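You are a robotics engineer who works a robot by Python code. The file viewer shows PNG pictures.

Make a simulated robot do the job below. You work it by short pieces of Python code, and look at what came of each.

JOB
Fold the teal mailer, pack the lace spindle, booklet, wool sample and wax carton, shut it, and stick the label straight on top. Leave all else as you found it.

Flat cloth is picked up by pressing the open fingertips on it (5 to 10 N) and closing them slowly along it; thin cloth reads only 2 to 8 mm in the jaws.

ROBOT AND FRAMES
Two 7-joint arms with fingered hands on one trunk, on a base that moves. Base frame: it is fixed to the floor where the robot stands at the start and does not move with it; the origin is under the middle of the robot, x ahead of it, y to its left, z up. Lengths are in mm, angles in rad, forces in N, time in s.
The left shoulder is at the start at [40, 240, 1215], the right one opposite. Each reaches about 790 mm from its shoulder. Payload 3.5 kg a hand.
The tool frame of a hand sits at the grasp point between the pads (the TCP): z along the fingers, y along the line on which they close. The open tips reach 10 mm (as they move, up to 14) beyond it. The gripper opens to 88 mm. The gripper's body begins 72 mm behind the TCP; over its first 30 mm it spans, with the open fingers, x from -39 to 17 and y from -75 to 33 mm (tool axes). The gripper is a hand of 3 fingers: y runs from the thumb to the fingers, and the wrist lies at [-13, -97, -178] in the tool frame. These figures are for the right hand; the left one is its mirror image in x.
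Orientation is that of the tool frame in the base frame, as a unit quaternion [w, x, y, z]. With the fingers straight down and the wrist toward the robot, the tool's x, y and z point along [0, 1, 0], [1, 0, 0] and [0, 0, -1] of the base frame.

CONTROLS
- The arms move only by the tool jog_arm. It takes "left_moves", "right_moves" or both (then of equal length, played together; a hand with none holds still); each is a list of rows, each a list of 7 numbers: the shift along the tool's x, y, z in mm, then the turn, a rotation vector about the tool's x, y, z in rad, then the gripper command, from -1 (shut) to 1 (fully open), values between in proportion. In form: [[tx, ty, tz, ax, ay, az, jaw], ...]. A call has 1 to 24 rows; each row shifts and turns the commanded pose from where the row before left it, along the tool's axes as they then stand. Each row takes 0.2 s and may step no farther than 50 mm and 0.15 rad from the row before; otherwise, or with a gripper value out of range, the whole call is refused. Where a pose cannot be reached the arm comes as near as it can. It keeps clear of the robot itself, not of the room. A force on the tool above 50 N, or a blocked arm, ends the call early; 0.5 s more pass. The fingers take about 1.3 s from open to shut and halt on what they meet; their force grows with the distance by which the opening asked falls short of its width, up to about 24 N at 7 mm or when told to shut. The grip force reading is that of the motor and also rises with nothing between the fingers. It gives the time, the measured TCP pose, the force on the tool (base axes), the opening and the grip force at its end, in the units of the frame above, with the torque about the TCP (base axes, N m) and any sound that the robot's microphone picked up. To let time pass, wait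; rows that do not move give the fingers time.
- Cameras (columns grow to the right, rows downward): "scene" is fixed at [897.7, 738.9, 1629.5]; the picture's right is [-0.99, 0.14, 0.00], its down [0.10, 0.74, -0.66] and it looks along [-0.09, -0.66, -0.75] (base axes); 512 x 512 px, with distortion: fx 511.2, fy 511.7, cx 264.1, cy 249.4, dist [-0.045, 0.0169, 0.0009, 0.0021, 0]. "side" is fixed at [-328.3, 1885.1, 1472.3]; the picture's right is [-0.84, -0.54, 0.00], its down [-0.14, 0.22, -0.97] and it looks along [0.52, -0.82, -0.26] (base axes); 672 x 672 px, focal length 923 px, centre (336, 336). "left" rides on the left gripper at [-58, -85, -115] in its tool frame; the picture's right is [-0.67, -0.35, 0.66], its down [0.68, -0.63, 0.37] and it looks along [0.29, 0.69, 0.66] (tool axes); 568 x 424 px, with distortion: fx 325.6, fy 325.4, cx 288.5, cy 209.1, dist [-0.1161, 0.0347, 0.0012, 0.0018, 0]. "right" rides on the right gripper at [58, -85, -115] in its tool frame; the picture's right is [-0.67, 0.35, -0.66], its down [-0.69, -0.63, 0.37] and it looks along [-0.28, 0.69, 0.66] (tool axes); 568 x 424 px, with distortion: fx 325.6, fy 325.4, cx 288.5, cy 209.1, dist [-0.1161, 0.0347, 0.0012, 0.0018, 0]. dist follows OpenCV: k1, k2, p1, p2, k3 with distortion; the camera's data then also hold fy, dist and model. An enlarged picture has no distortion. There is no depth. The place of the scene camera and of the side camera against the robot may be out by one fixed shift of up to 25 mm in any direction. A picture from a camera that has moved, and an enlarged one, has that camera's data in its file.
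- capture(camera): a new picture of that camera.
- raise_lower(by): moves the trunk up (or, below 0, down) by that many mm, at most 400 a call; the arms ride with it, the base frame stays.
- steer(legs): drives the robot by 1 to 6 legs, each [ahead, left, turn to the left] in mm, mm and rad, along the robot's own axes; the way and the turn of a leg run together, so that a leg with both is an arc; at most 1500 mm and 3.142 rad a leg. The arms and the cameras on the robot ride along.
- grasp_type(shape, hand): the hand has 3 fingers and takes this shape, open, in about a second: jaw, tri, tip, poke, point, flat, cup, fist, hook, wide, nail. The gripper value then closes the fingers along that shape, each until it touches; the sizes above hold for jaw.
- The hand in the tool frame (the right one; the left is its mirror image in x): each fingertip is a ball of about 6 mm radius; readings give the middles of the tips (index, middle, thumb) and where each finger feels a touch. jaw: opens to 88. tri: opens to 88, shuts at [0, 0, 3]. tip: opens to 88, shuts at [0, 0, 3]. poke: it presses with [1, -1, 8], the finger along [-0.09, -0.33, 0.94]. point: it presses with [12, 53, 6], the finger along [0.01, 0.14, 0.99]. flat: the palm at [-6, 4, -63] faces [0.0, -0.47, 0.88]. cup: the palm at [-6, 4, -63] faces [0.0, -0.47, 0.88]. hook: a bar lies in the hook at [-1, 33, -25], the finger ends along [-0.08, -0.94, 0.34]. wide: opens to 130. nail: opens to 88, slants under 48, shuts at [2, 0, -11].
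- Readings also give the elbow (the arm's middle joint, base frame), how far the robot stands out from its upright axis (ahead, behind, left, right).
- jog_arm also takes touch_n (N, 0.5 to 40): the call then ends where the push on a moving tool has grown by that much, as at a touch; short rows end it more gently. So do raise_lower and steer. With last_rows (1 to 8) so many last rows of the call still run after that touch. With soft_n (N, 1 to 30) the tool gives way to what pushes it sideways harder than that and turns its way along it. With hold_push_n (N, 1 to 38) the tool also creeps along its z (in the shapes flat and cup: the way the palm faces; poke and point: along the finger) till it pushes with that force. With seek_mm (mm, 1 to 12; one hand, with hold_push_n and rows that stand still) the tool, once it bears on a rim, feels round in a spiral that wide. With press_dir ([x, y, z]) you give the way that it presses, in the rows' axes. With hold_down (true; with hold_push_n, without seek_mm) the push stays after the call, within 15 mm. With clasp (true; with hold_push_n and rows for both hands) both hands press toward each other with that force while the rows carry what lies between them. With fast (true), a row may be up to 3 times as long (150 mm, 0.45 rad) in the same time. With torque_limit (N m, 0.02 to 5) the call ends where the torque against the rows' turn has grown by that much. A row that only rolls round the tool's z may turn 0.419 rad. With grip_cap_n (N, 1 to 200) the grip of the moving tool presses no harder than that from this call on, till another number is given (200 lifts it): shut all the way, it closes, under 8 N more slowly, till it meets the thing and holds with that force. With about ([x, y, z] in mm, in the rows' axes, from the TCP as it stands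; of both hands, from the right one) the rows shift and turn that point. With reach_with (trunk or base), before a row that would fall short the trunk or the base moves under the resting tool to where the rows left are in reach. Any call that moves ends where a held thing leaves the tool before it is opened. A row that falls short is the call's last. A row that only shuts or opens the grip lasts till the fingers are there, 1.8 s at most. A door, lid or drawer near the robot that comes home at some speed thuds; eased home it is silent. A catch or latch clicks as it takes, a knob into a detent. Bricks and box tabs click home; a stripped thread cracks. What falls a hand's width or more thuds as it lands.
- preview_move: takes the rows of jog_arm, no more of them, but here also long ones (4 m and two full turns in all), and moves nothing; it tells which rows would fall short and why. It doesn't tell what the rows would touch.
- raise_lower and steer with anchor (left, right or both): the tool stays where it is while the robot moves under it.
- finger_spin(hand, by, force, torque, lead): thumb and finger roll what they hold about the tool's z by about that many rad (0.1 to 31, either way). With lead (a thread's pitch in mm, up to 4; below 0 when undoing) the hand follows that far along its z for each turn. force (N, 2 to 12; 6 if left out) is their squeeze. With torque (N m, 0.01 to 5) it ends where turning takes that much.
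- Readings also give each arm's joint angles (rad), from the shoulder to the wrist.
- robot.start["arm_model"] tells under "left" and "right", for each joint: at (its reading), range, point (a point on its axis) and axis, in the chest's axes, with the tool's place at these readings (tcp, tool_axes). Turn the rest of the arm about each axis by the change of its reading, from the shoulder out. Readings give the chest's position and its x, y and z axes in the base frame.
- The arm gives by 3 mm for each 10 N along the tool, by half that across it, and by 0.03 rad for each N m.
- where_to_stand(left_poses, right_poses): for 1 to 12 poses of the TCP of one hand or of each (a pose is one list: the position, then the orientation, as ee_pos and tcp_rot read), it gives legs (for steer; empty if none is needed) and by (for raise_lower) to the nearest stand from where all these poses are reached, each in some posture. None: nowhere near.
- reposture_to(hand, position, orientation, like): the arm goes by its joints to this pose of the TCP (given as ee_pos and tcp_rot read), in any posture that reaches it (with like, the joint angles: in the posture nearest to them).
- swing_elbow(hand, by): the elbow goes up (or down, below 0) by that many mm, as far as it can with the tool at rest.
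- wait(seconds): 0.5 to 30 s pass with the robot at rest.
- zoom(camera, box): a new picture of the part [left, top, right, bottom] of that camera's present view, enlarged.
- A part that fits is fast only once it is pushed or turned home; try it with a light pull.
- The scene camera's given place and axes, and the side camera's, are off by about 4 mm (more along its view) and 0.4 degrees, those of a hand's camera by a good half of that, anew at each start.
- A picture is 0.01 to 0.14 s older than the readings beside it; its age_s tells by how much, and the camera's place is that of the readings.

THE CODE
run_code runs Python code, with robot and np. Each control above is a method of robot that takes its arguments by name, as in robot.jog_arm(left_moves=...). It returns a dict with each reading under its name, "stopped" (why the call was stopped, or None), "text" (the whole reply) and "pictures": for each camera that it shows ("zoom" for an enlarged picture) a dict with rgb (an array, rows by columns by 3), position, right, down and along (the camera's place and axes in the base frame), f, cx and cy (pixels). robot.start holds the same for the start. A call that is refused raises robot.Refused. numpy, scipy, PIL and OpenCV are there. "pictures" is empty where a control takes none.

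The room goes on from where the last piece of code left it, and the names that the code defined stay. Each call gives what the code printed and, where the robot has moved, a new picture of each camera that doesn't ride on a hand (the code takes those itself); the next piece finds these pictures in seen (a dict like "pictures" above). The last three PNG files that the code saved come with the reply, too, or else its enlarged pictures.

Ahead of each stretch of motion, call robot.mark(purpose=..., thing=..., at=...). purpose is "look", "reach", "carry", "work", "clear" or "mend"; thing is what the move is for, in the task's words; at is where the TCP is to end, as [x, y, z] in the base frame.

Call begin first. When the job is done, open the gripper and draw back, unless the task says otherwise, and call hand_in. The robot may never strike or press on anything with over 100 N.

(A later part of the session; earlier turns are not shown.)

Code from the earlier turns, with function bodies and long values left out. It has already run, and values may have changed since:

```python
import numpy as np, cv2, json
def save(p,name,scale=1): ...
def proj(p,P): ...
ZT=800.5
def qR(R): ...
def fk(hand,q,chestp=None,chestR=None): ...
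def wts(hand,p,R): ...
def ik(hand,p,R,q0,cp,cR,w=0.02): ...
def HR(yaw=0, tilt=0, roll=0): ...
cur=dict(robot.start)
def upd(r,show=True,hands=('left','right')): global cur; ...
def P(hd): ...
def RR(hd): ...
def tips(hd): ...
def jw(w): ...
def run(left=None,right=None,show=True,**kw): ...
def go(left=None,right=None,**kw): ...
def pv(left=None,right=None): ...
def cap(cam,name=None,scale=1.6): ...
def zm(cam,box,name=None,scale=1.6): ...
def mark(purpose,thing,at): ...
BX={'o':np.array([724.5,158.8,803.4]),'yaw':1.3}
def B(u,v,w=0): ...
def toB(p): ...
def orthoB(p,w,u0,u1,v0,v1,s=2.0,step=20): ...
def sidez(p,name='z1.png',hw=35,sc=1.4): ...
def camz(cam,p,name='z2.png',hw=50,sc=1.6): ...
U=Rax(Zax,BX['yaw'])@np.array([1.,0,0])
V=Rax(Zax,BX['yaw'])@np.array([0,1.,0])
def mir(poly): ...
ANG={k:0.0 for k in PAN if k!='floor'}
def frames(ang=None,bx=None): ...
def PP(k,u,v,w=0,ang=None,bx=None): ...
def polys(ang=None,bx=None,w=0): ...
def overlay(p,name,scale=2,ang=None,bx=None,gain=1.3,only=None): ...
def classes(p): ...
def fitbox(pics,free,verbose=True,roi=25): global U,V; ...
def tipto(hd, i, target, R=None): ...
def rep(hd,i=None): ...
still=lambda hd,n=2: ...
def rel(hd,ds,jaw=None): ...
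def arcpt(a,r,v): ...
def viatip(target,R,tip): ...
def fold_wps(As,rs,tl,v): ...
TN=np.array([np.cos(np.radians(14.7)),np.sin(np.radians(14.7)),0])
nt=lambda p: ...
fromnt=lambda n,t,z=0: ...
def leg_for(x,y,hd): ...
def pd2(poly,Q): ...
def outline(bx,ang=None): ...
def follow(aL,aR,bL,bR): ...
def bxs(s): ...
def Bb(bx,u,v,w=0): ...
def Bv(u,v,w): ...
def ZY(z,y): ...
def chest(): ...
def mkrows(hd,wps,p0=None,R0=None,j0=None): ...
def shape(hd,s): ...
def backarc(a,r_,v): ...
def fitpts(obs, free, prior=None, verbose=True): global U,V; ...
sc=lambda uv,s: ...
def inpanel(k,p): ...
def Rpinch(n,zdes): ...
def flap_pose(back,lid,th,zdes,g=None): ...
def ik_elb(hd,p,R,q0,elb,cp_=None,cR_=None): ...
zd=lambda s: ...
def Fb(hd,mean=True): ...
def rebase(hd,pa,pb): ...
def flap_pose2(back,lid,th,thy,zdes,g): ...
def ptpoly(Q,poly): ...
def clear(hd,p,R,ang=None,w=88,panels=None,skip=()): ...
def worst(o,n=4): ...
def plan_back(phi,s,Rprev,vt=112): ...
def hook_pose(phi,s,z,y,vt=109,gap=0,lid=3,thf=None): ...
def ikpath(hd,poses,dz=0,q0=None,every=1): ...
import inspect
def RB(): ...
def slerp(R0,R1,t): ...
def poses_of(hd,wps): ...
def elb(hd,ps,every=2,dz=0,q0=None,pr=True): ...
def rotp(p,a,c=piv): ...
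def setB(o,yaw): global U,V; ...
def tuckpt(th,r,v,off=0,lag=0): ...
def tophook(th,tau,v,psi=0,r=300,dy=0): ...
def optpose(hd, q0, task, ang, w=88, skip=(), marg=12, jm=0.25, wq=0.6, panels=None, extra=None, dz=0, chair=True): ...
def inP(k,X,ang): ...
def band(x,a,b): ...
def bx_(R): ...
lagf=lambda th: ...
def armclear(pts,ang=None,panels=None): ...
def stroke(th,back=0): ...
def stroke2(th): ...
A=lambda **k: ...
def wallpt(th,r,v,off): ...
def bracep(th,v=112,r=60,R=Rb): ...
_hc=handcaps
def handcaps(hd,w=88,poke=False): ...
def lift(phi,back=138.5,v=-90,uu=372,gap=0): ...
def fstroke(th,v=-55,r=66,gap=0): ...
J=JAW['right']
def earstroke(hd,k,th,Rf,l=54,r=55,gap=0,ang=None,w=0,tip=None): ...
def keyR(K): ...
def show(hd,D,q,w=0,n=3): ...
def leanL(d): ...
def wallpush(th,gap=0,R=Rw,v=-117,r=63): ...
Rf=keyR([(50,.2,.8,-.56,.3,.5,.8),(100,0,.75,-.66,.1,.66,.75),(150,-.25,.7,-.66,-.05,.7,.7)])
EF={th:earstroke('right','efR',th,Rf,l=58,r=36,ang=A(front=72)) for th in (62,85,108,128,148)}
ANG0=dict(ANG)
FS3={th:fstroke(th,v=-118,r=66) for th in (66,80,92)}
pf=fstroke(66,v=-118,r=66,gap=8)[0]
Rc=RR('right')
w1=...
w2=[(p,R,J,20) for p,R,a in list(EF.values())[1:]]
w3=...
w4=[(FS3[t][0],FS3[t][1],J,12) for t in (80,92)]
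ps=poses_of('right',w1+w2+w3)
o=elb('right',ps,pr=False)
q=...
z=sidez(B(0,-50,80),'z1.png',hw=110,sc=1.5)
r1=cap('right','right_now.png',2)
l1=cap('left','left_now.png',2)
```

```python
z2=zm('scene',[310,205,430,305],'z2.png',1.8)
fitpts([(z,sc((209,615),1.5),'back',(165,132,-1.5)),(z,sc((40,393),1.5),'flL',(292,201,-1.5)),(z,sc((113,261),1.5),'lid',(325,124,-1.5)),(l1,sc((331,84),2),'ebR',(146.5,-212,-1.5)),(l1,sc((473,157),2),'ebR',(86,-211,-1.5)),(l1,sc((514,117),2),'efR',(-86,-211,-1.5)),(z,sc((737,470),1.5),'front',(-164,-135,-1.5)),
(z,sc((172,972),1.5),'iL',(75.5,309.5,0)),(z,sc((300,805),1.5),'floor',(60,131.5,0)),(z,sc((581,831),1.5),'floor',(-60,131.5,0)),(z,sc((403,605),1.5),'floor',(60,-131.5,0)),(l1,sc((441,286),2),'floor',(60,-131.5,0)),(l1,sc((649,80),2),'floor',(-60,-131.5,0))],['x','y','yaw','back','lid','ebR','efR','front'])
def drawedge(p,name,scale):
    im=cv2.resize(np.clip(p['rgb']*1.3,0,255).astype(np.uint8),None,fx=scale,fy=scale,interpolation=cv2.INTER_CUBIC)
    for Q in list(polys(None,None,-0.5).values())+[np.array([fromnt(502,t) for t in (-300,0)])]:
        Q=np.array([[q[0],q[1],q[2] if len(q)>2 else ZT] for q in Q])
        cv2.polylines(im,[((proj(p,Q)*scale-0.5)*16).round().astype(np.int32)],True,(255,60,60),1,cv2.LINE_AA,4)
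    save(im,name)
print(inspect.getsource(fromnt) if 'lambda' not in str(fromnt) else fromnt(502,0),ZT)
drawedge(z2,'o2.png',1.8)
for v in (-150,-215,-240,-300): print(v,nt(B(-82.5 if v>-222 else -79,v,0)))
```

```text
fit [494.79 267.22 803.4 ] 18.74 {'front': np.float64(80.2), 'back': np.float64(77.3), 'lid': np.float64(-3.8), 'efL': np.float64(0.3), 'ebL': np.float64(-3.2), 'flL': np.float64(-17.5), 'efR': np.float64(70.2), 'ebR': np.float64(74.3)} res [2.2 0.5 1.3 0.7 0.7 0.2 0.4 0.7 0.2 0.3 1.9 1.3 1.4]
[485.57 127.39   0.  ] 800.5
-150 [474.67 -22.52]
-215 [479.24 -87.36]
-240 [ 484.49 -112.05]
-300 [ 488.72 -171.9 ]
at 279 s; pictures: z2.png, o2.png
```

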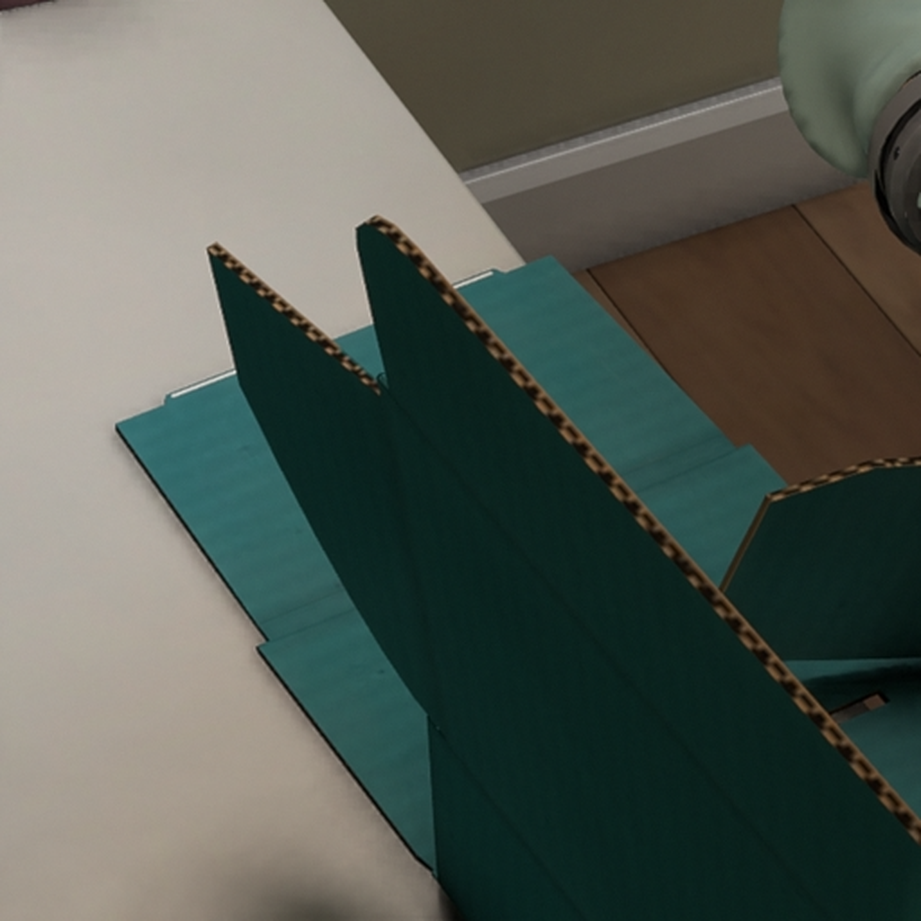

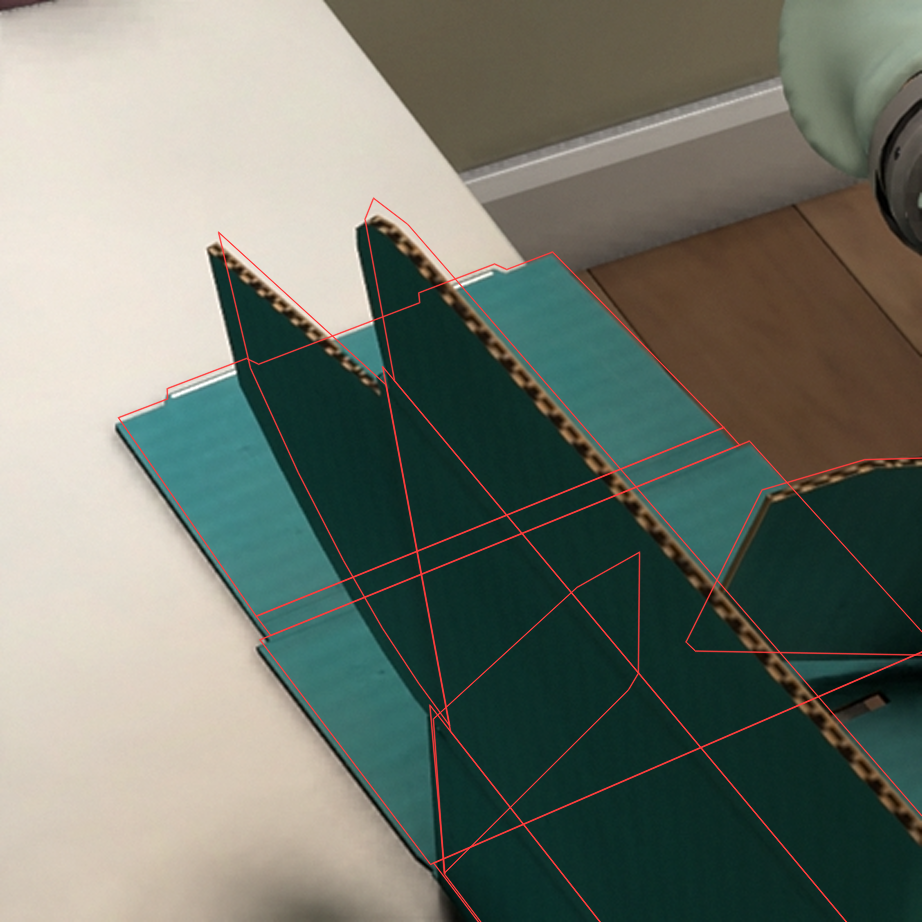

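```python
def hc_jaw(hd,w=88,poke=False): return _hc(hd,w)
handcaps_auto=handcaps
def ftip(hd,w):
    m=1 if hd=='right' else -1
    return np.array([-2*m,6+43.5*w/88,2.7])
def mtip(hd,w):
    m=1 if hd=='right' else -1
    return np.array([-9*m,6+44*w/88,3])
def wingpt(side,l,u,off,a):
    sv=1 if side=='L' else -1; k='s'+side if l<83.5 else 't'+side if l<91 else 'i'+side
    return PP(k,u,sv*(138.5+l),-3-off,ang=a),k
def roll(hd,side,phi,al,be,l,u,z,y,w,base=None,gap=0,solve=True):
    a=dict(base or ANG); a.update({'s'+side:phi,'t'+side:al,'i'+side:be})
    R=ZY(RB()@np.array(z,float),RB()@np.array(y,float))
    x,k=wingpt(side,l,u,20 if solve else 6,a); nrm=-frames(a)[k][0][:,2]; p=x-R@ftip(hd,w)
    for it in range(80 if solve else 0):
        m=min(v for kk,v in clear(hd,p,R,a,w,panels=['s'+side,'t'+side,'i'+side]).items() if kk[0][0] in 'im')
        if m<0.2: break
        p=p-nrm*m*0.8
    return p+nrm*gap,R,a,w
handcaps=hc_jaw
UP=dict(ANG,efR=90,ebR=90); UP2=dict(UP,front=88,back=88)
KA=[(0,0,0,72,-74,(.6,.8,.05),(0,0,1),88,None),(20,0,0,78,-72,(.58,.8,-.12),(0,.1,1),88,None),(40,0,0,100,-65,(.5,.8,-.33),(.15,.3,.94),88,None),(60,0,0,125,-47,(.4,.72,-.57),(.15,.55,.82),88,UP),(78,0,0,145,-27,(.3,.6,-.74),(.1,.75,.63),88,UP),(93,0,0,155,-14,(.2,.45,-.87),(.05,.88,.46),88,UP),
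(93,22,0,156,-10,(.15,.35,-.92),(0,.93,.35),88,UP),(93,45,0,156,-8,(.12,.25,-.96),(0,.97,.25),86,UP),(92,68,0,155,-6,(.08,.13,-.99),(0,1,.13),81,UP2),(90,90,0,154,-5,(.05,.03,-1),(0,1,0),75,UP2)]
RO=[roll('right','R',*k[:8],base=k[8]) for k in KA]
Rv=ZY(RB()@[.03,0,-1],RB()@[0,1,0])
def pinchpose(hd,side,be,d,u,R,base,tv=146.5):
    sv=1 if side=='L' else -1
    a=dict(base); a.update({'s'+side:90,'t'+side:90,'i'+side:be})
    x=toB(PP('i'+side,u,sv*(229.5+d),-9,ang=a)); dist=tv-abs(x[1]); w=(dist-13)*88/86.5
    return B(*x)-R@ftip(hd,w),R,a,w
RD_=[pinchpose('right','R',be,d,-4,Rv,UP2) for be,d in ((20,62),(40,61),(58,60),(74,59),(90,58))]
q=np.array(cur['right_joint angles'])
for p,R,a,w in RO+RD_:
    q,e,ea,pts=ik('right',p,R,q,*chest(),0.005)
    th=p+R@np.array([0,-7-43*w/88,2]); mt=p+R@mtip('right',w)
    print((a['sR'],a['tR'],a['iR']),toB(p).round(),round(w),'mid',toB(mt).round(),round(mt@TN),'th',toB(th).round(),round(th@TN),round(e,1),q.round(2),'wr',nt(pts[5]).round(),round(pts[5][2]),worst(clear('right',p,R,a,w),5),worst(armclear(pts,a),1))
handcaps=handcaps_auto
```

```text
(0, 0, 0) [ -76. -209.  -62.] 88 mid [ -68. -214.  -12.] 493 th [ -73. -206. -112.] 488 0.0 [ 0.35  0.65 -0.84  1.45 -0.12  1.46 -0.14] wr [ 403. -233.] 635 [('m2/iR', 0.1), ('m2/tR', 0.1), ('m3/iR', 1.1), ('m3/tR', 1.1), ('m3/sR', 2.1)] [('wrist/iR', 99.0)]
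(20, 0, 0) [ -76. -222.  -31.] 88 mid [ -66. -218.   18.] 496 th [ -76. -227.  -81.] 486 0.0 [ 0.32  0.85 -0.81  1.72  0.01  1.14 -0.03] wr [ 402. -263.] 698 [('i3/sR', 0.1), ('m2/iR', 0.3), ('m3/sR', 1.0), ('m3/tR', 1.1), ('m3/iR', 1.2)] [('wrist/iR', 109.1)]
(40, 0, 0) [ -75. -237.   10.] 88 mid [ -59. -224.   56.] 504 th [ -82. -250.  -38.] 482 0.0 [ 0.37  1.11 -0.79  1.98  0.19  0.82  0.17] wr [ 408. -292.] 781 [('i3/iR', 0.1), ('i2/iR', 1.2), ('i3/tR', 2.5), ('m3/iR', 3.3), ('m2/iR', 4.9)] [('wrist/iR', 115.8)]
(60, 0, 0) [ -58. -238.   63.] 88 mid [ -40. -211.  103.] 521 th [ -64. -264.   21.] 501 0.0 [ 0.66  1.38 -0.87  2.15  0.24  0.52  0.49] wr [ 445. -300.] 890 [('i3/iR', 0.1), ('i2/iR', 2.2), ('m3/iR', 3.1), ('m2/iR', 6.1), ('i1/iR', 12.8)] [('wrist/iR', 115.5)]
(78, 0, 0) [ -35. -215.  108.] 88 mid [ -20. -178.  140.] 539 th [ -39. -252.   74.] 525 0.0 [ 1.29  1.46 -1.27  2.17 -0.02  0.4   1.  ] wr [ 489. -271.] 982 [('i3/iR', 0.1), ('m3/iR', 2.0), ('i2/iR', 4.1), ('m2/iR', 6.6), ('i1/iR', 16.8)] [('wrist/iR', 123.4)]
(93, 0, 0) [ -19. -183.  133.] 88 mid [  -7. -139.  155.] 549 th [ -21. -226.  107.] 541 0.0 [ 1.88  1.35 -1.71  2.09 -0.28  0.43  1.43] wr [ 524. -220.] 1047 [('i3/iR', 0.1), ('m3/iR', 0.8), ('i2/iR', 5.3), ('m2/iR', 6.6), ('i1/iR', 21.9)] [('wrist/iR', 129.1)]
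(93, 22, 0) [ -12. -157.  135.] 88 mid [  -3. -110.  152.] 551 th [ -12. -203.  116.] 549 0.0 [ 2.08  1.21 -1.85  2.02 -0.36  0.47  1.57] wr [ 542. -179.] 1070 [('i3/iR', 0.1), ('m3/iR', 0.2), ('i2/iR', 9.7), ('m2/iR', 10.1), ('i1/iR', 28.6)] [('wrist/flR', 122.6)]
(93, 45, 0) [ -10. -133.  126.] 86 mid [ -1. -85. 137.] 551 th [ -10. -180.  112.] 549 0.0 [ 2.21  1.06 -1.96  1.97 -0.38  0.45  1.69] wr [ 547. -139.] 1077 [('i3/iR', 0.1), ('m3/iR', 0.3), ('i2/iR', 13.3), ('m2/iR', 13.8), ('m1/iR', 32.9)] [('wrist/flR', 107.3)]
(92, 68, 0) [  -8. -117.  110.] 81 mid [  1. -71. 114.] 552 th [  -8. -163.  102.] 550 0.0 [ 2.3   0.91 -2.06  1.9  -0.4   0.47  1.79] wr [ 553. -103.] 1078 [('m3/iR', 0.1), ('i3/iR', 0.1), ('i2/iR', 15.4), ('m2/iR', 15.6), ('t3/sR', 26.9)] [('wrist/flR', 57.1)]
(90, 90, 0) [  -7. -111.   91.] 75 mid [  2. -68.  90.] 553 th [  -7. -155.   88.] 550 0.0 [ 2.35  0.8  -2.12  1.85 -0.41  0.49  1.84] wr [558. -80.] 1070 [('m3/iR', 0.1), ('i3/iR', 0.2), ('t3/sR', 9.9), ('t3/tR', 9.9), ('m2/iR', 16.6)] [('wrist/flR', 49.8)]
(90, 90, 20) [  -6. -108.   70.] 64 mid [  3. -70.  68.] 554 th [  -6. -146.   68.] 551 0.0 [ 2.32  0.75 -2.14  1.82 -0.42  0.48  1.85] wr [562. -71.] 1052 [('t2/sR', -0.9), ('t2/tR', -0.9), ('t3/sR', -0.0), ('m3/iR', 0.0), ('t3/tR', 0.0)] [('wrist/flR', 44.4)]
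(90, 90, 40) [  -6. -113.   51.] 55 mid [  3. -79.  48.] 555 th [  -6. -147.   49.] 551 0.0 [ 2.28  0.74 -2.15  1.82 -0.42  0.45  1.84] wr [562. -76.] 1033 [('t2/sR', -1.0), ('t2/tR', -0.5), ('i3/iR', -0.1), ('m3/iR', 0.1), ('t3/sR', 0.5)] [('wrist/flR', 42.4)]
(90, 90, 58) [  -6. -119.   38.] 41 mid [  3. -93.  35.] 556 th [  -6. -146.   36.] 551 0.0 [ 2.24  0.75 -2.15  1.82 -0.43  0.43  1.82] wr [563. -83.] 1019 [('i3/iR', -0.2), ('t1/sR', -0.2), ('t1/tR', -0.1), ('m3/iR', 0.2), ('t3/sR', 0.5)] [('wrist/flR', 41.0)]
(90, 90, 74) [  -6. -127.   30.] 26 mid [   3. -107.   27.] 557 th [  -6. -146.   28.] 551 0.0 [ 2.22  0.76 -2.16  1.82 -0.44  0.42  1.81] wr [563. -90.] 1012 [('i3/iR', -0.2), ('m3/iR', 0.1), ('t3/sR', 0.5), ('t2/sR', 2.9), ('t1/sR', 4.4)] [('wrist/flR', 40.3)]
(90, 90, 90) [  -6. -135.   27.] 10 mid [   3. -123.   24.] 558 th [  -6. -146.   25.] 551 0.0 [ 2.21  0.78 -2.16  1.83 -0.44  0.43  1.79] wr [564. -98.] 1008 [('i3/iR', -0.1), ('m3/iR', 0.1), ('t3/sR', 0.5), ('i3/efR', 3.4), ('m3/ebR', 3.7)] [('wrist/flR', 39.9)]
at 279 s; pictures: none, as the robot has not moved
```

```python
p0,R0,_,_=RO[0]; p0=p0-U*1
mark('reach','teal mailer',p0)
shape('right','jaw')
wr=[(B(-128,-190,-5),slerp(RR('right'),R0,0.6),1,40),(p0-U*36+[0,0,-7],R0,1,35),(p0+[0,0,-6],R0,1,20)]
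for p,R,j in poses_of('right',wr): print(toB(p).round(),worst(clear('right',p,R),2))
r=pv(right=wr+[(p,R,1,30) for p,R,a,w in RO[1:5]]); assert 'every row' in r['text']
r=go(right=wr)
r1=cap('right'); overlay(r1,'o3.png'); print([ (toB(t).round(1),round(t@TN)) for t in tips('right')])
```

```text
right jaw [[5.4, 44.5, 4.2], [-9.2, 44.3, 2.6], [-0.7, -47.6, 2.1]] None
[-121. -146.   36.] [('m3/front', 5.2), ('m3/efR', 6.0)]
[-125. -168.   15.] [('m3/front', 24.0), ('m3/efR', 25.0)]
[-128. -190.   -5.] [('m3/sR', 50.3), ('m3/front', 50.8)]
[-120. -200.  -37.] [('m3/sR', 24.6), ('m2/sR', 33.2)]
[-113. -209.  -69.] [('m3/sR', 21.3), ('m3/tR', 25.0)]
[ -95. -209.  -69.] [('m3/sR', 10.3), ('m3/tR', 12.6)]
[ -77. -209.  -68.] [('m2/iR', 6.1), ('m2/tR', 6.1)]
16 rows: every row is in reach
right fingertips at the last pose, as now bent (base frame): [[519.0, 91.0, 940.0], [532.0, 93.0, 944.0], [539.0, 17.0, 879.0]]
t 282.3 stopped: None
 left pos [488.5, 294.4, 810.9] F [0.2, -4.9, 19.2] T [-0.11, 0.09, 0.03] w 0.0 g 23.5
 right pos [488.5, 45.3, 736.2] F [-1.5, -0.3, -1.1] T [0.0, -0.03, 0.0] w 81.5 g 0.1
  left_still pressing with: 20
  right_touch: [None, [-13.3, 53.8, 10.1], None]
  right joints allow a turn about the tool's z of: [4.538, -2.618]
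  stops so far: 1, the hardest at 52 N
[(array([ -81.1, -204.4,  -18.4]), 480), (array([ -69.8, -212.7,  -17.1]), 492), (array([ -75.2, -205.3, -116.8]), 486)]
at 283 s; pictures: scene, side, o3.png
```

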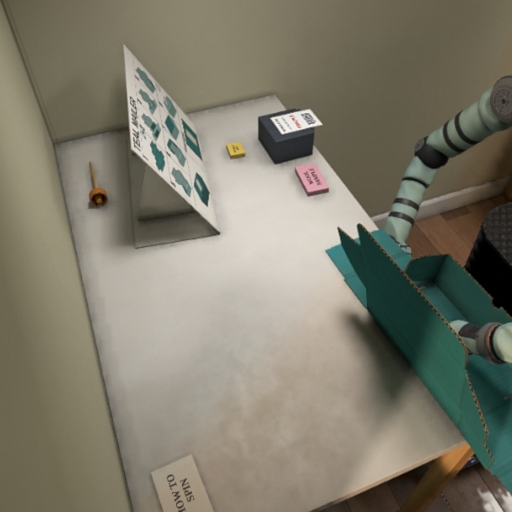

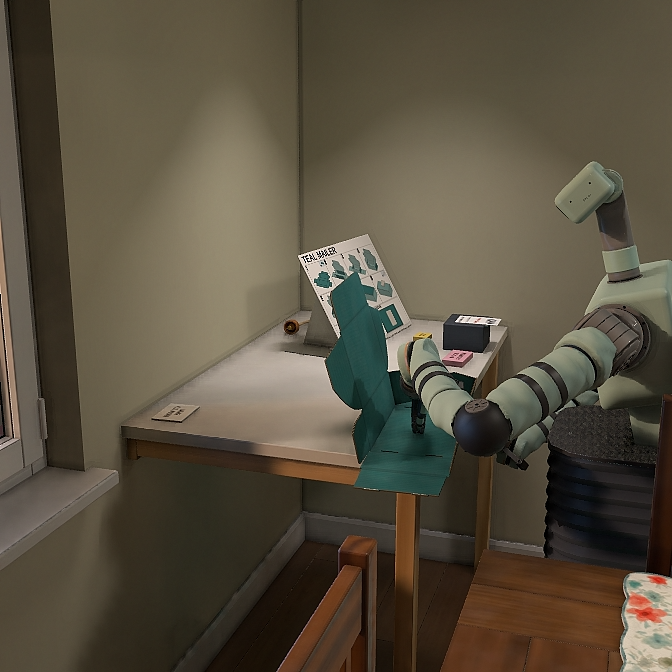

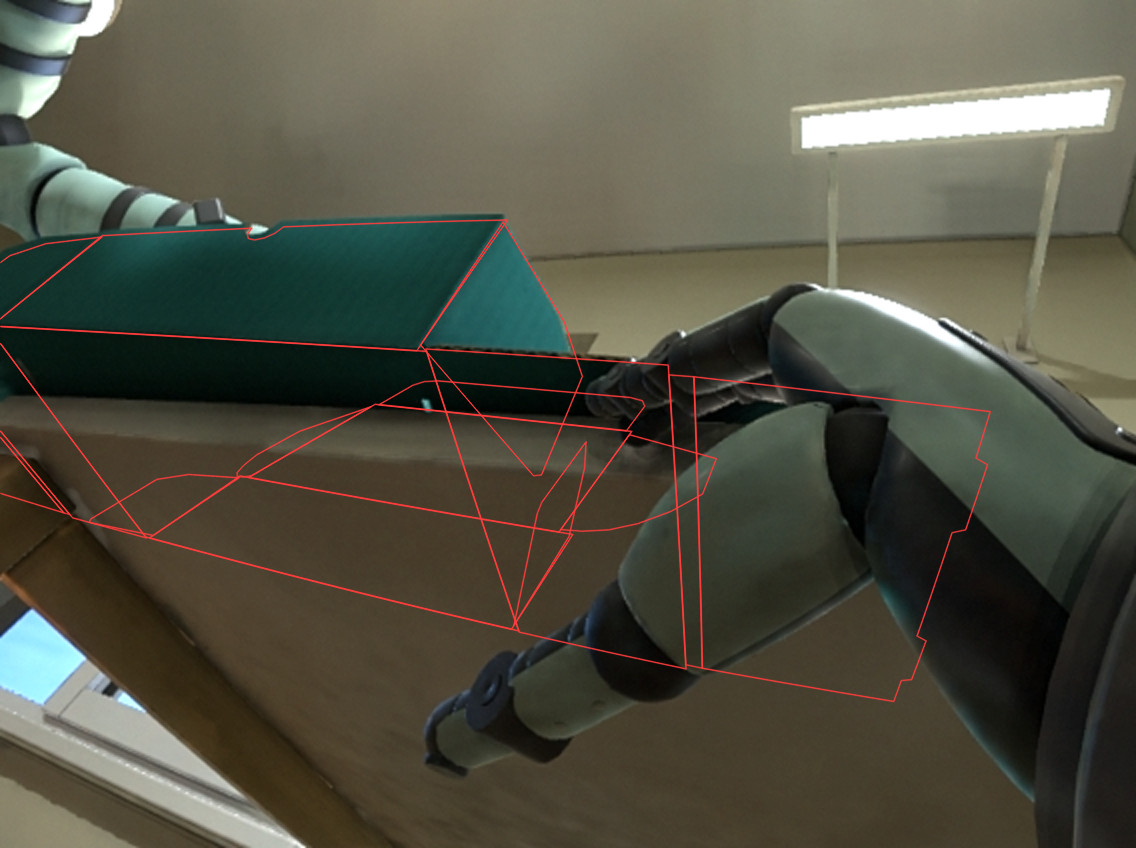

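```python
mark('work','teal mailer',RO[5][0])
wr=[(P('right')+[0,0,18]-U*0.5,None,1,10)]+[(p,R,1,26) for p,R,a,w in RO[1:6]]
r=go(right=wr)
ANG.update(sR=92,efR=90,ebR=90)
z=sidez(B(0,-100,90),None,hw=80,sc=1.5); overlay(z,'o1.png',1.5); l1=cap('left'); overlay(l1,'o2.png'); z2=zm('scene',[320,160,480,320],'z2.png',1.8)
```

```text
t 286.9 stopped: None
 left pos [488.6, 294.4, 810.8] F [-1.4, -4.4, 19.4] T [-0.08, 0.14, 0.02] w 0.0 g 24.1
 right pos [537.1, 87.9, 935.4] F [0.6, -0.5, 0.1] T [0.02, -0.01, -0.03] w 81.7 g 0.1
  left_still pressing with: 20
  right_touch: [[9.0, 54.1, 6.9], None, None]
  right joints allow a turn about the tool's z of: [1.92, -4.712]
  stops so far: 1, the hardest at 52 N
at 288 s; pictures: scene, side, o1.png, o2.png, z2.png
```

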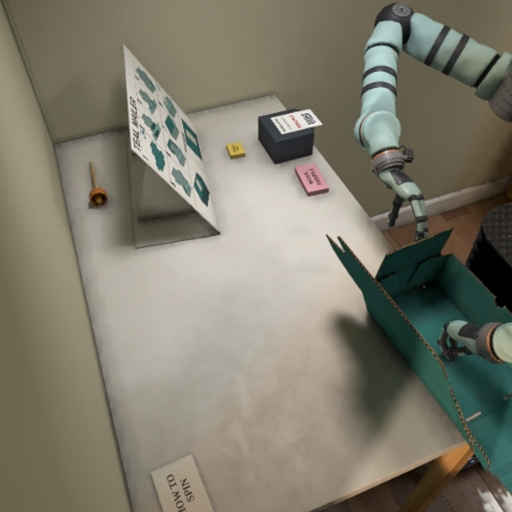

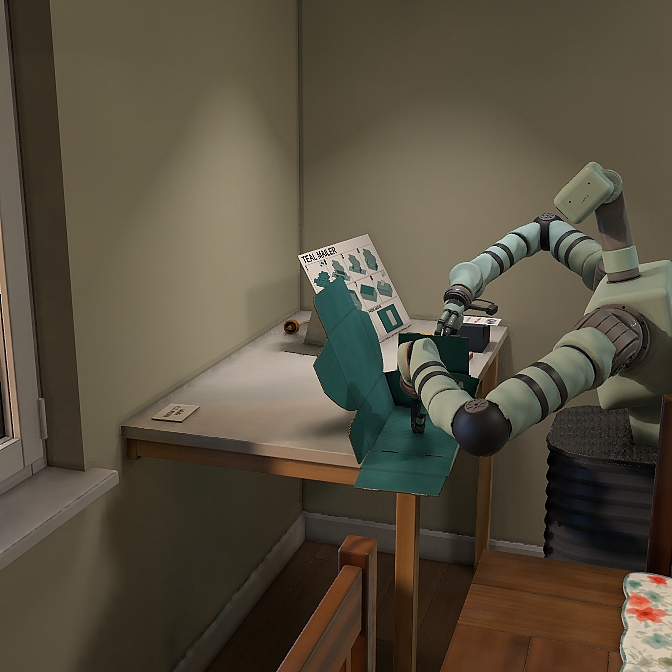

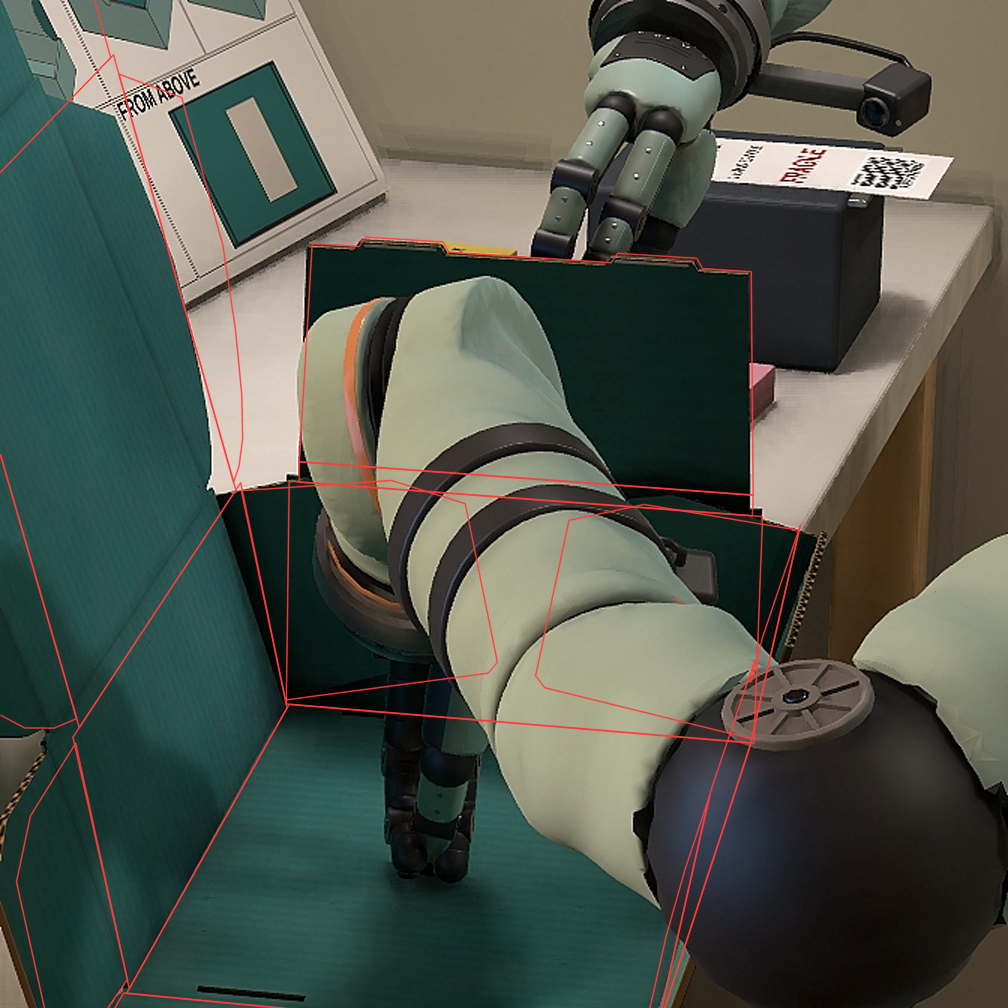

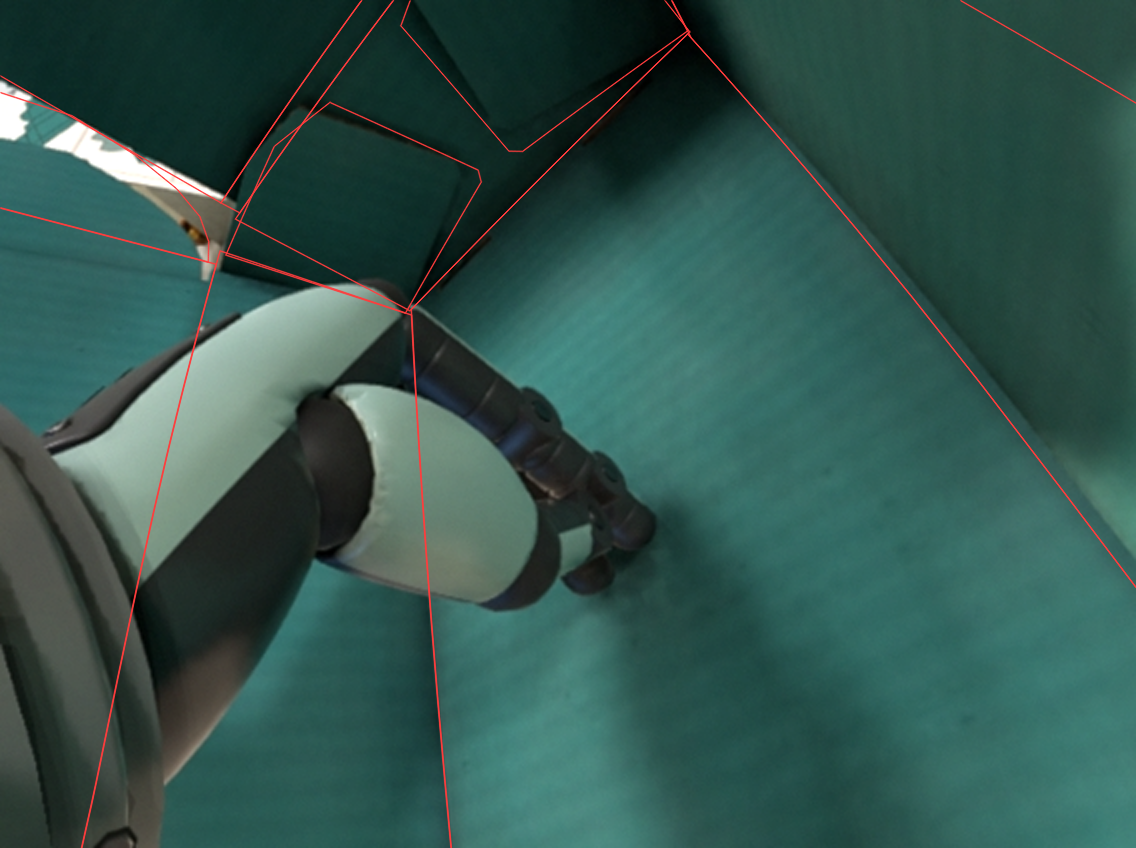

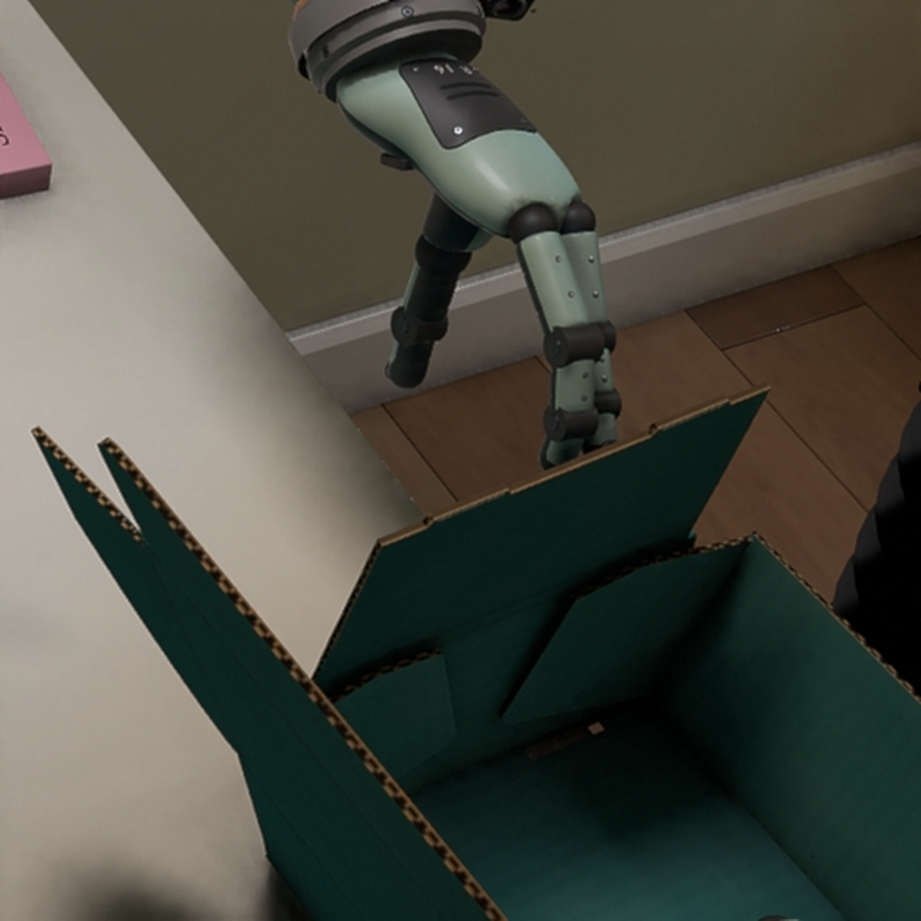

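```python
import inspect
print(ANG, BX)
for i,x in enumerate(RO): print(i, np.round(x[0],1), np.round(toB(x[0]),1), x[2:], np.round(x[1][:,2],2), np.round(x[1][:,1],2))
for i,x in enumerate(RD_): print(i, np.round(x[0],1), np.round(toB(x[0]),1), x[2:], np.round(x[1][:,2],2), np.round(x[1][:,1],2))
```

```text
{'front': np.float64(80.24529212326036), 'back': np.float64(77.32577695400687), 'lid': np.float64(-3.8028473108898986), 'tuck': 0, 'efL': np.float64(0.34719023684409867), 'ebL': np.float64(-3.1595268755760157), 'flL': np.float64(-17.47662799506993), 'sL': 0.0, 'tL': 0.0, 'iL': 0.0, 'efR': 90, 'ebR': 90, 'flR': 0, 'sR': 92, 'tR': 0.0, 'iR': 0.0} {'o': array([494.79, 267.22, 803.4 ]), 'yaw': np.float64(18.736379472462918)}
0 [490.4  44.5 741.1] [ -75.7 -209.5  -62.3] ({'front': np.float64(80.24529212326036), 'back': np.float64(77.32577695400687), 'lid': np.float64(-3.8028473108898986), 'tuck': 0, 'efL': np.float64(0.34719023684409867), 'ebL': np.float64(-3.1595268755760157), 'flL': np.float64(-17.47662799506993), 'sL': 0.0, 'tL': 0.0, 'iL': 0.0, 'efR': np.float64(70.21459638419158), 'ebR': np.float64(74.29948854106217), 'flR': 0, 'sR': 0, 'tR': 0, 'iR': 0}, 88) [0.31 0.95 0.05] [-0.02 -0.05  1.  ]
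1 [493.8  32.4 772.1] [ -76.4 -222.1  -31.3] ({'front': np.float64(80.24529212326036), 'back': np.float64(77.32577695400687), 'lid': np.float64(-3.8028473108898986), 'tuck': 0, 'efL': np.float64(0.34719023684409867), 'ebL': np.float64(-3.1595268755760157), 'flL': np.float64(-17.47662799506993), 'sL': 0.0, 'tL': 0.0, 'iL': 0.0, 'efR': np.float64(70.21459638419158), 'ebR': np.float64(74.29948854106217), 'flR': 0, 'sR': 20, 'tR': 0, 'iR': 0}, 88) [ 0.29  0.95 -0.12] [-0.02  0.13  0.99]
2 [499.5  18.8 813.3] [ -75.4 -236.8    9.9] ({'front': np.float64(80.24529212326036), 'back': np.float64(77.32577695400687), 'lid': np.float64(-3.8028473108898986), 'tuck': 0, 'efL': np.float64(0.34719023684409867), 'ebL': np.float64(-3.1595268755760157), 'flL': np.float64(-17.47662799506993), 'sL': 0.0, 'tL': 0.0, 'iL': 0.0, 'efR': np.float64(70.21459638419158), 'ebR': np.float64(74.29948854106217), 'flR': 0, 'sR': 40, 'tR': 0, 'iR': 0}, 88) [ 0.22  0.92 -0.33] [0.04 0.33 0.94]
3 [516.6  23.7 866.6] [ -57.5 -237.6   63.2] ({'front': np.float64(80.24529212326036), 'back': np.float64(77.32577695400687), 'lid': np.float64(-3.8028473108898986), 'tuck': 0, 'efL': np.float64(0.34719023684409867), 'ebL': np.float64(-3.1595268755760157), 'flL': np.float64(-17.47662799506993), 'sL': 0.0, 'tL': 0.0, 'iL': 0.0, 'efR': 90, 'ebR': 90, 'flR': 0, 'sR': 60, 'tR': 0, 'iR': 0}, 88) [ 0.15  0.81 -0.57] [-0.03  0.58  0.81]
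4 [531.2  52.2 911.4] [ -34.5 -215.3  108. ] ({'front': np.float64(80.24529212326036), 'back': np.float64(77.32577695400687), 'lid': np.float64(-3.8028473108898986), 'tuck': 0, 'efL': np.float64(0.34719023684409867), 'ebL': np.float64(-3.1595268755760157), 'flL': np.float64(-17.47662799506993), 'sL': 0.0, 'tL': 0.0, 'iL': 0.0, 'efR': 90, 'ebR': 90, 'flR': 0, 'sR': 78, 'tR': 0, 'iR': 0}, 88) [ 0.09  0.67 -0.74] [-0.15  0.74  0.65]
5 [535.6  88.  936. ] [ -18.9 -182.8  132.6] ({'front': np.float64(80.24529212326036), 'back': np.float64(77.32577695400687), 'lid': np.float64(-3.8028473108898986), 'tuck': 0, 'efL': np.float64(0.34719023684409867), 'ebL': np.float64(-3.1595268755760157), 'flL': np.float64(-17.47662799506993), 'sL': 0.0, 'tL': 0.0, 'iL': 0.0, 'efR': 90, 'ebR': 90, 'flR': 0, 'sR': 93, 'tR': 0, 'iR': 0}, 88) [ 0.04  0.49 -0.87] [-0.24  0.85  0.47]
6 [533.7 114.2 938.8] [ -12.4 -157.4  135.4] ({'front': np.float64(80.24529212326036), 'back': np.float64(77.32577695400687), 'lid': np.float64(-3.8028473108898986), 'tuck': 0, 'efL': np.float64(0.34719023684409867), 'ebL': np.float64(-3.1595268755760157), 'flL': np.float64(-17.47662799506993), 'sL': 0.0, 'tL': 0.0, 'iL': 0.0, 'efR': 90, 'ebR': 90, 'flR': 0, 'sR': 93, 'tR': 22, 'iR': 0}, 88) [ 0.03  0.38 -0.92] [-0.3   0.88  0.36]
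7 [527.7 138.1 929.5] [ -10.3 -132.9  126.1] ({'front': np.float64(80.24529212326036), 'back': np.float64(77.32577695400687), 'lid': np.float64(-3.8028473108898986), 'tuck': 0, 'efL': np.float64(0.34719023684409867), 'ebL': np.float64(-3.1595268755760157), 'flL': np.float64(-17.47662799506993), 'sL': 0.0, 'tL': 0.0, 'iL': 0.0, 'efR': 90, 'ebR': 90, 'flR': 0, 'sR': 93, 'tR': 45, 'iR': 0}, 86) [ 0.03  0.28 -0.96] [-0.31  0.92  0.25]
8 [524.6 153.9 913.3] [  -8.2 -116.9  109.9] ({'front': 88, 'back': 88, 'lid': np.float64(-3.8028473108898986), 'tuck': 0, 'efL': np.float64(0.34719023684409867), 'ebL': np.float64(-3.1595268755760157), 'flL': np.float64(-17.47662799506993), 'sL': 0.0, 'tL': 0.0, 'iL': 0.0, 'efR': 90, 'ebR': 90, 'flR': 0, 'sR': 92, 'tR': 68, 'iR': 0}, 81) [ 0.03  0.15 -0.99] [-0.32  0.94  0.13]
9 [523.8 159.7 894.3] [  -7.1 -111.1   90.9] ({'front': 88, 'back': 88, 'lid': np.float64(-3.8028473108898986), 'tuck': 0, 'efL': np.float64(0.34719023684409867), 'ebL': np.float64(-3.1595268755760157), 'flL': np.float64(-17.47662799506993), 'sL': 0.0, 'tL': 0.0, 'iL': 0.0, 'efR': 90, 'ebR': 90, 'flR': 0, 'sR': 90, 'tR': 90, 'iR': 0}, 75) [ 0.04  0.04 -1.  ] [-0.32  0.95  0.03]
0 [523.7 163.  873.9] [  -6.1 -108.    70.5] ({'front': 88, 'back': 88, 'lid': np.float64(-3.8028473108898986), 'tuck': 0, 'efL': np.float64(0.34719023684409867), 'ebL': np.float64(-3.1595268755760157), 'flL': np.float64(-17.47662799506993), 'sL': 0.0, 'tL': 0.0, 'iL': 0.0, 'efR': 90, 'ebR': 90, 'flR': 0, 'sR': 90, 'tR': 90, 'iR': 20}, np.float64(64.42423391448386)) [ 0.03  0.01 -1.  ] [-0.32  0.95  0.  ]
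1 [525.2 158.6 854.6] [  -6.1 -112.6   51.2] ({'front': 88, 'back': 88, 'lid': np.float64(-3.8028473108898986), 'tuck': 0, 'efL': np.float64(0.34719023684409867), 'ebL': np.float64(-3.1595268755760157), 'flL': np.float64(-17.47662799506993), 'sL': 0.0, 'tL': 0.0, 'iL': 0.0, 'efR': 90, 'ebR': 90, 'flR': 0, 'sR': 90, 'tR': 90, 'iR': 40}, np.float64(54.98689471740803)) [ 0.03  0.01 -1.  ] [-0.32  0.95  0.  ]
2 [527.4 152.3 841.1] [  -6.1 -119.3   37.7] ({'front': 88, 'back': 88, 'lid': np.float64(-3.8028473108898986), 'tuck': 0, 'efL': np.float64(0.34719023684409867), 'ebL': np.float64(-3.1595268755760157), 'flL': np.float64(-17.47662799506993), 'sL': 0.0, 'tL': 0.0, 'iL': 0.0, 'efR': 90, 'ebR': 90, 'flR': 0, 'sR': 90, 'tR': 90, 'iR': 58}, np.float64(41.360525533116366)) [ 0.03  0.01 -1.  ] [-0.32  0.95  0.  ]
3 [529.7 145.4 833.4] [  -6.1 -126.6   30. ] ({'front': 88, 'back': 88, 'lid': np.float64(-3.8028473108898986), 'tuck': 0, 'efL': np.float64(0.34719023684409867), 'ebL': np.float64(-3.1595268755760157), 'flL': np.float64(-17.47662799506993), 'sL': 0.0, 'tL': 0.0, 'iL': 0.0, 'efR': 90, 'ebR': 90, 'flR': 0, 'sR': 90, 'tR': 90, 'iR': 74}, np.float64(26.42244937249889)) [ 0.03  0.01 -1.  ] [-0.32  0.95  0.  ]
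4 [532.2 137.9 830. ] [  -6.1 -134.5   26.6] ({'front': 88, 'back': 88, 'lid': np.float64(-3.8028473108898986), 'tuck': 0, 'efL': np.float64(0.34719023684409867), 'ebL': np.float64(-3.1595268755760157), 'flL': np.float64(-17.47662799506993), 'sL': 0.0, 'tL': 0.0, 'iL': 0.0, 'efR': 90, 'ebR': 90, 'flR': 0, 'sR': 90, 'tR': 90, 'iR': 90}, np.float64(10.173410404624306)) [ 0.03  0.01 -1.  ] [-0.32  0.95  0.  ]
at 288 s; pictures: none, as the robot has not moved
```

```python
a=sidez(B(0,-100,60),'z1.png',70,1.3)
b=camz('scene',B(0,-100,60),'z2.png',75,1.6)
c=cap('left','z3.png',1.6)
print(cur['text'] if 'text' in cur else cur.keys())
```

```text
t: 286.9
left_ee_pos: [488.6, 294.4, 810.8]
left_tcp_rot: [0.0, 0.964, 0.264, 0.009]
left_contact_force: [-1.4, -4.4, 19.4]
left_still pressing with: 20
left_torque: [-0.08, 0.14, 0.02]
left_grip_width: 0.0
left_finger_force: 24.1
left_shape: jaw
left_fingertips: [[-5.5, -2.8, 2.0], [9.4, -5.8, -1.7], [1.3, 2.6, -0.3]]
left_joint angles: [0.871, 1.15, -0.634, 2.135, 1.772, -1.262, 0.105]
left_elbow: [232.1, 570.7, 955.6]
right_ee_pos: [537.1, 87.9, 935.4]
right_tcp_rot: [0.052, -0.108, 0.96, 0.253]
right_contact_force: [0.6, -0.5, 0.1]
right_torque: [0.02, -0.01, -0.03]
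right_grip_width: 81.7
right_finger_force: 0.1
right_shape: jaw
right_fingertips: [[5.2, 48.7, 2.9], [-9.5, 50.2, 3.4], [0.2, -49.7, 1.3]]
right_touch: [[9.0, 54.1, 6.9], -, -]
right_joint angles: [1.888, 1.361, -1.71, 2.112, -0.262, 0.419, 1.429]
right_elbow: [460.8, -332.7, 1141.9]
right joints allow a turn about the tool's z of: [1.92, -4.712]
trunk travel left (down, up): [-141.0, 313.0]
robot x, y, heading: [77.3, 46.8, 0.211]
stands out: [499.0, 257.0, 549.0, 531.0]
chest position: [122.6, 59.1, 1057.3]
chest axes: [[0.9453, 0.2005, -0.2572], [-0.2072, 0.9783, 0.0014], [0.2519, 0.0519, 0.9664]]
stops so far: 1, the hardest at 52 N
at 288 s; pictures: z1.png, z2.png, z3.png
```

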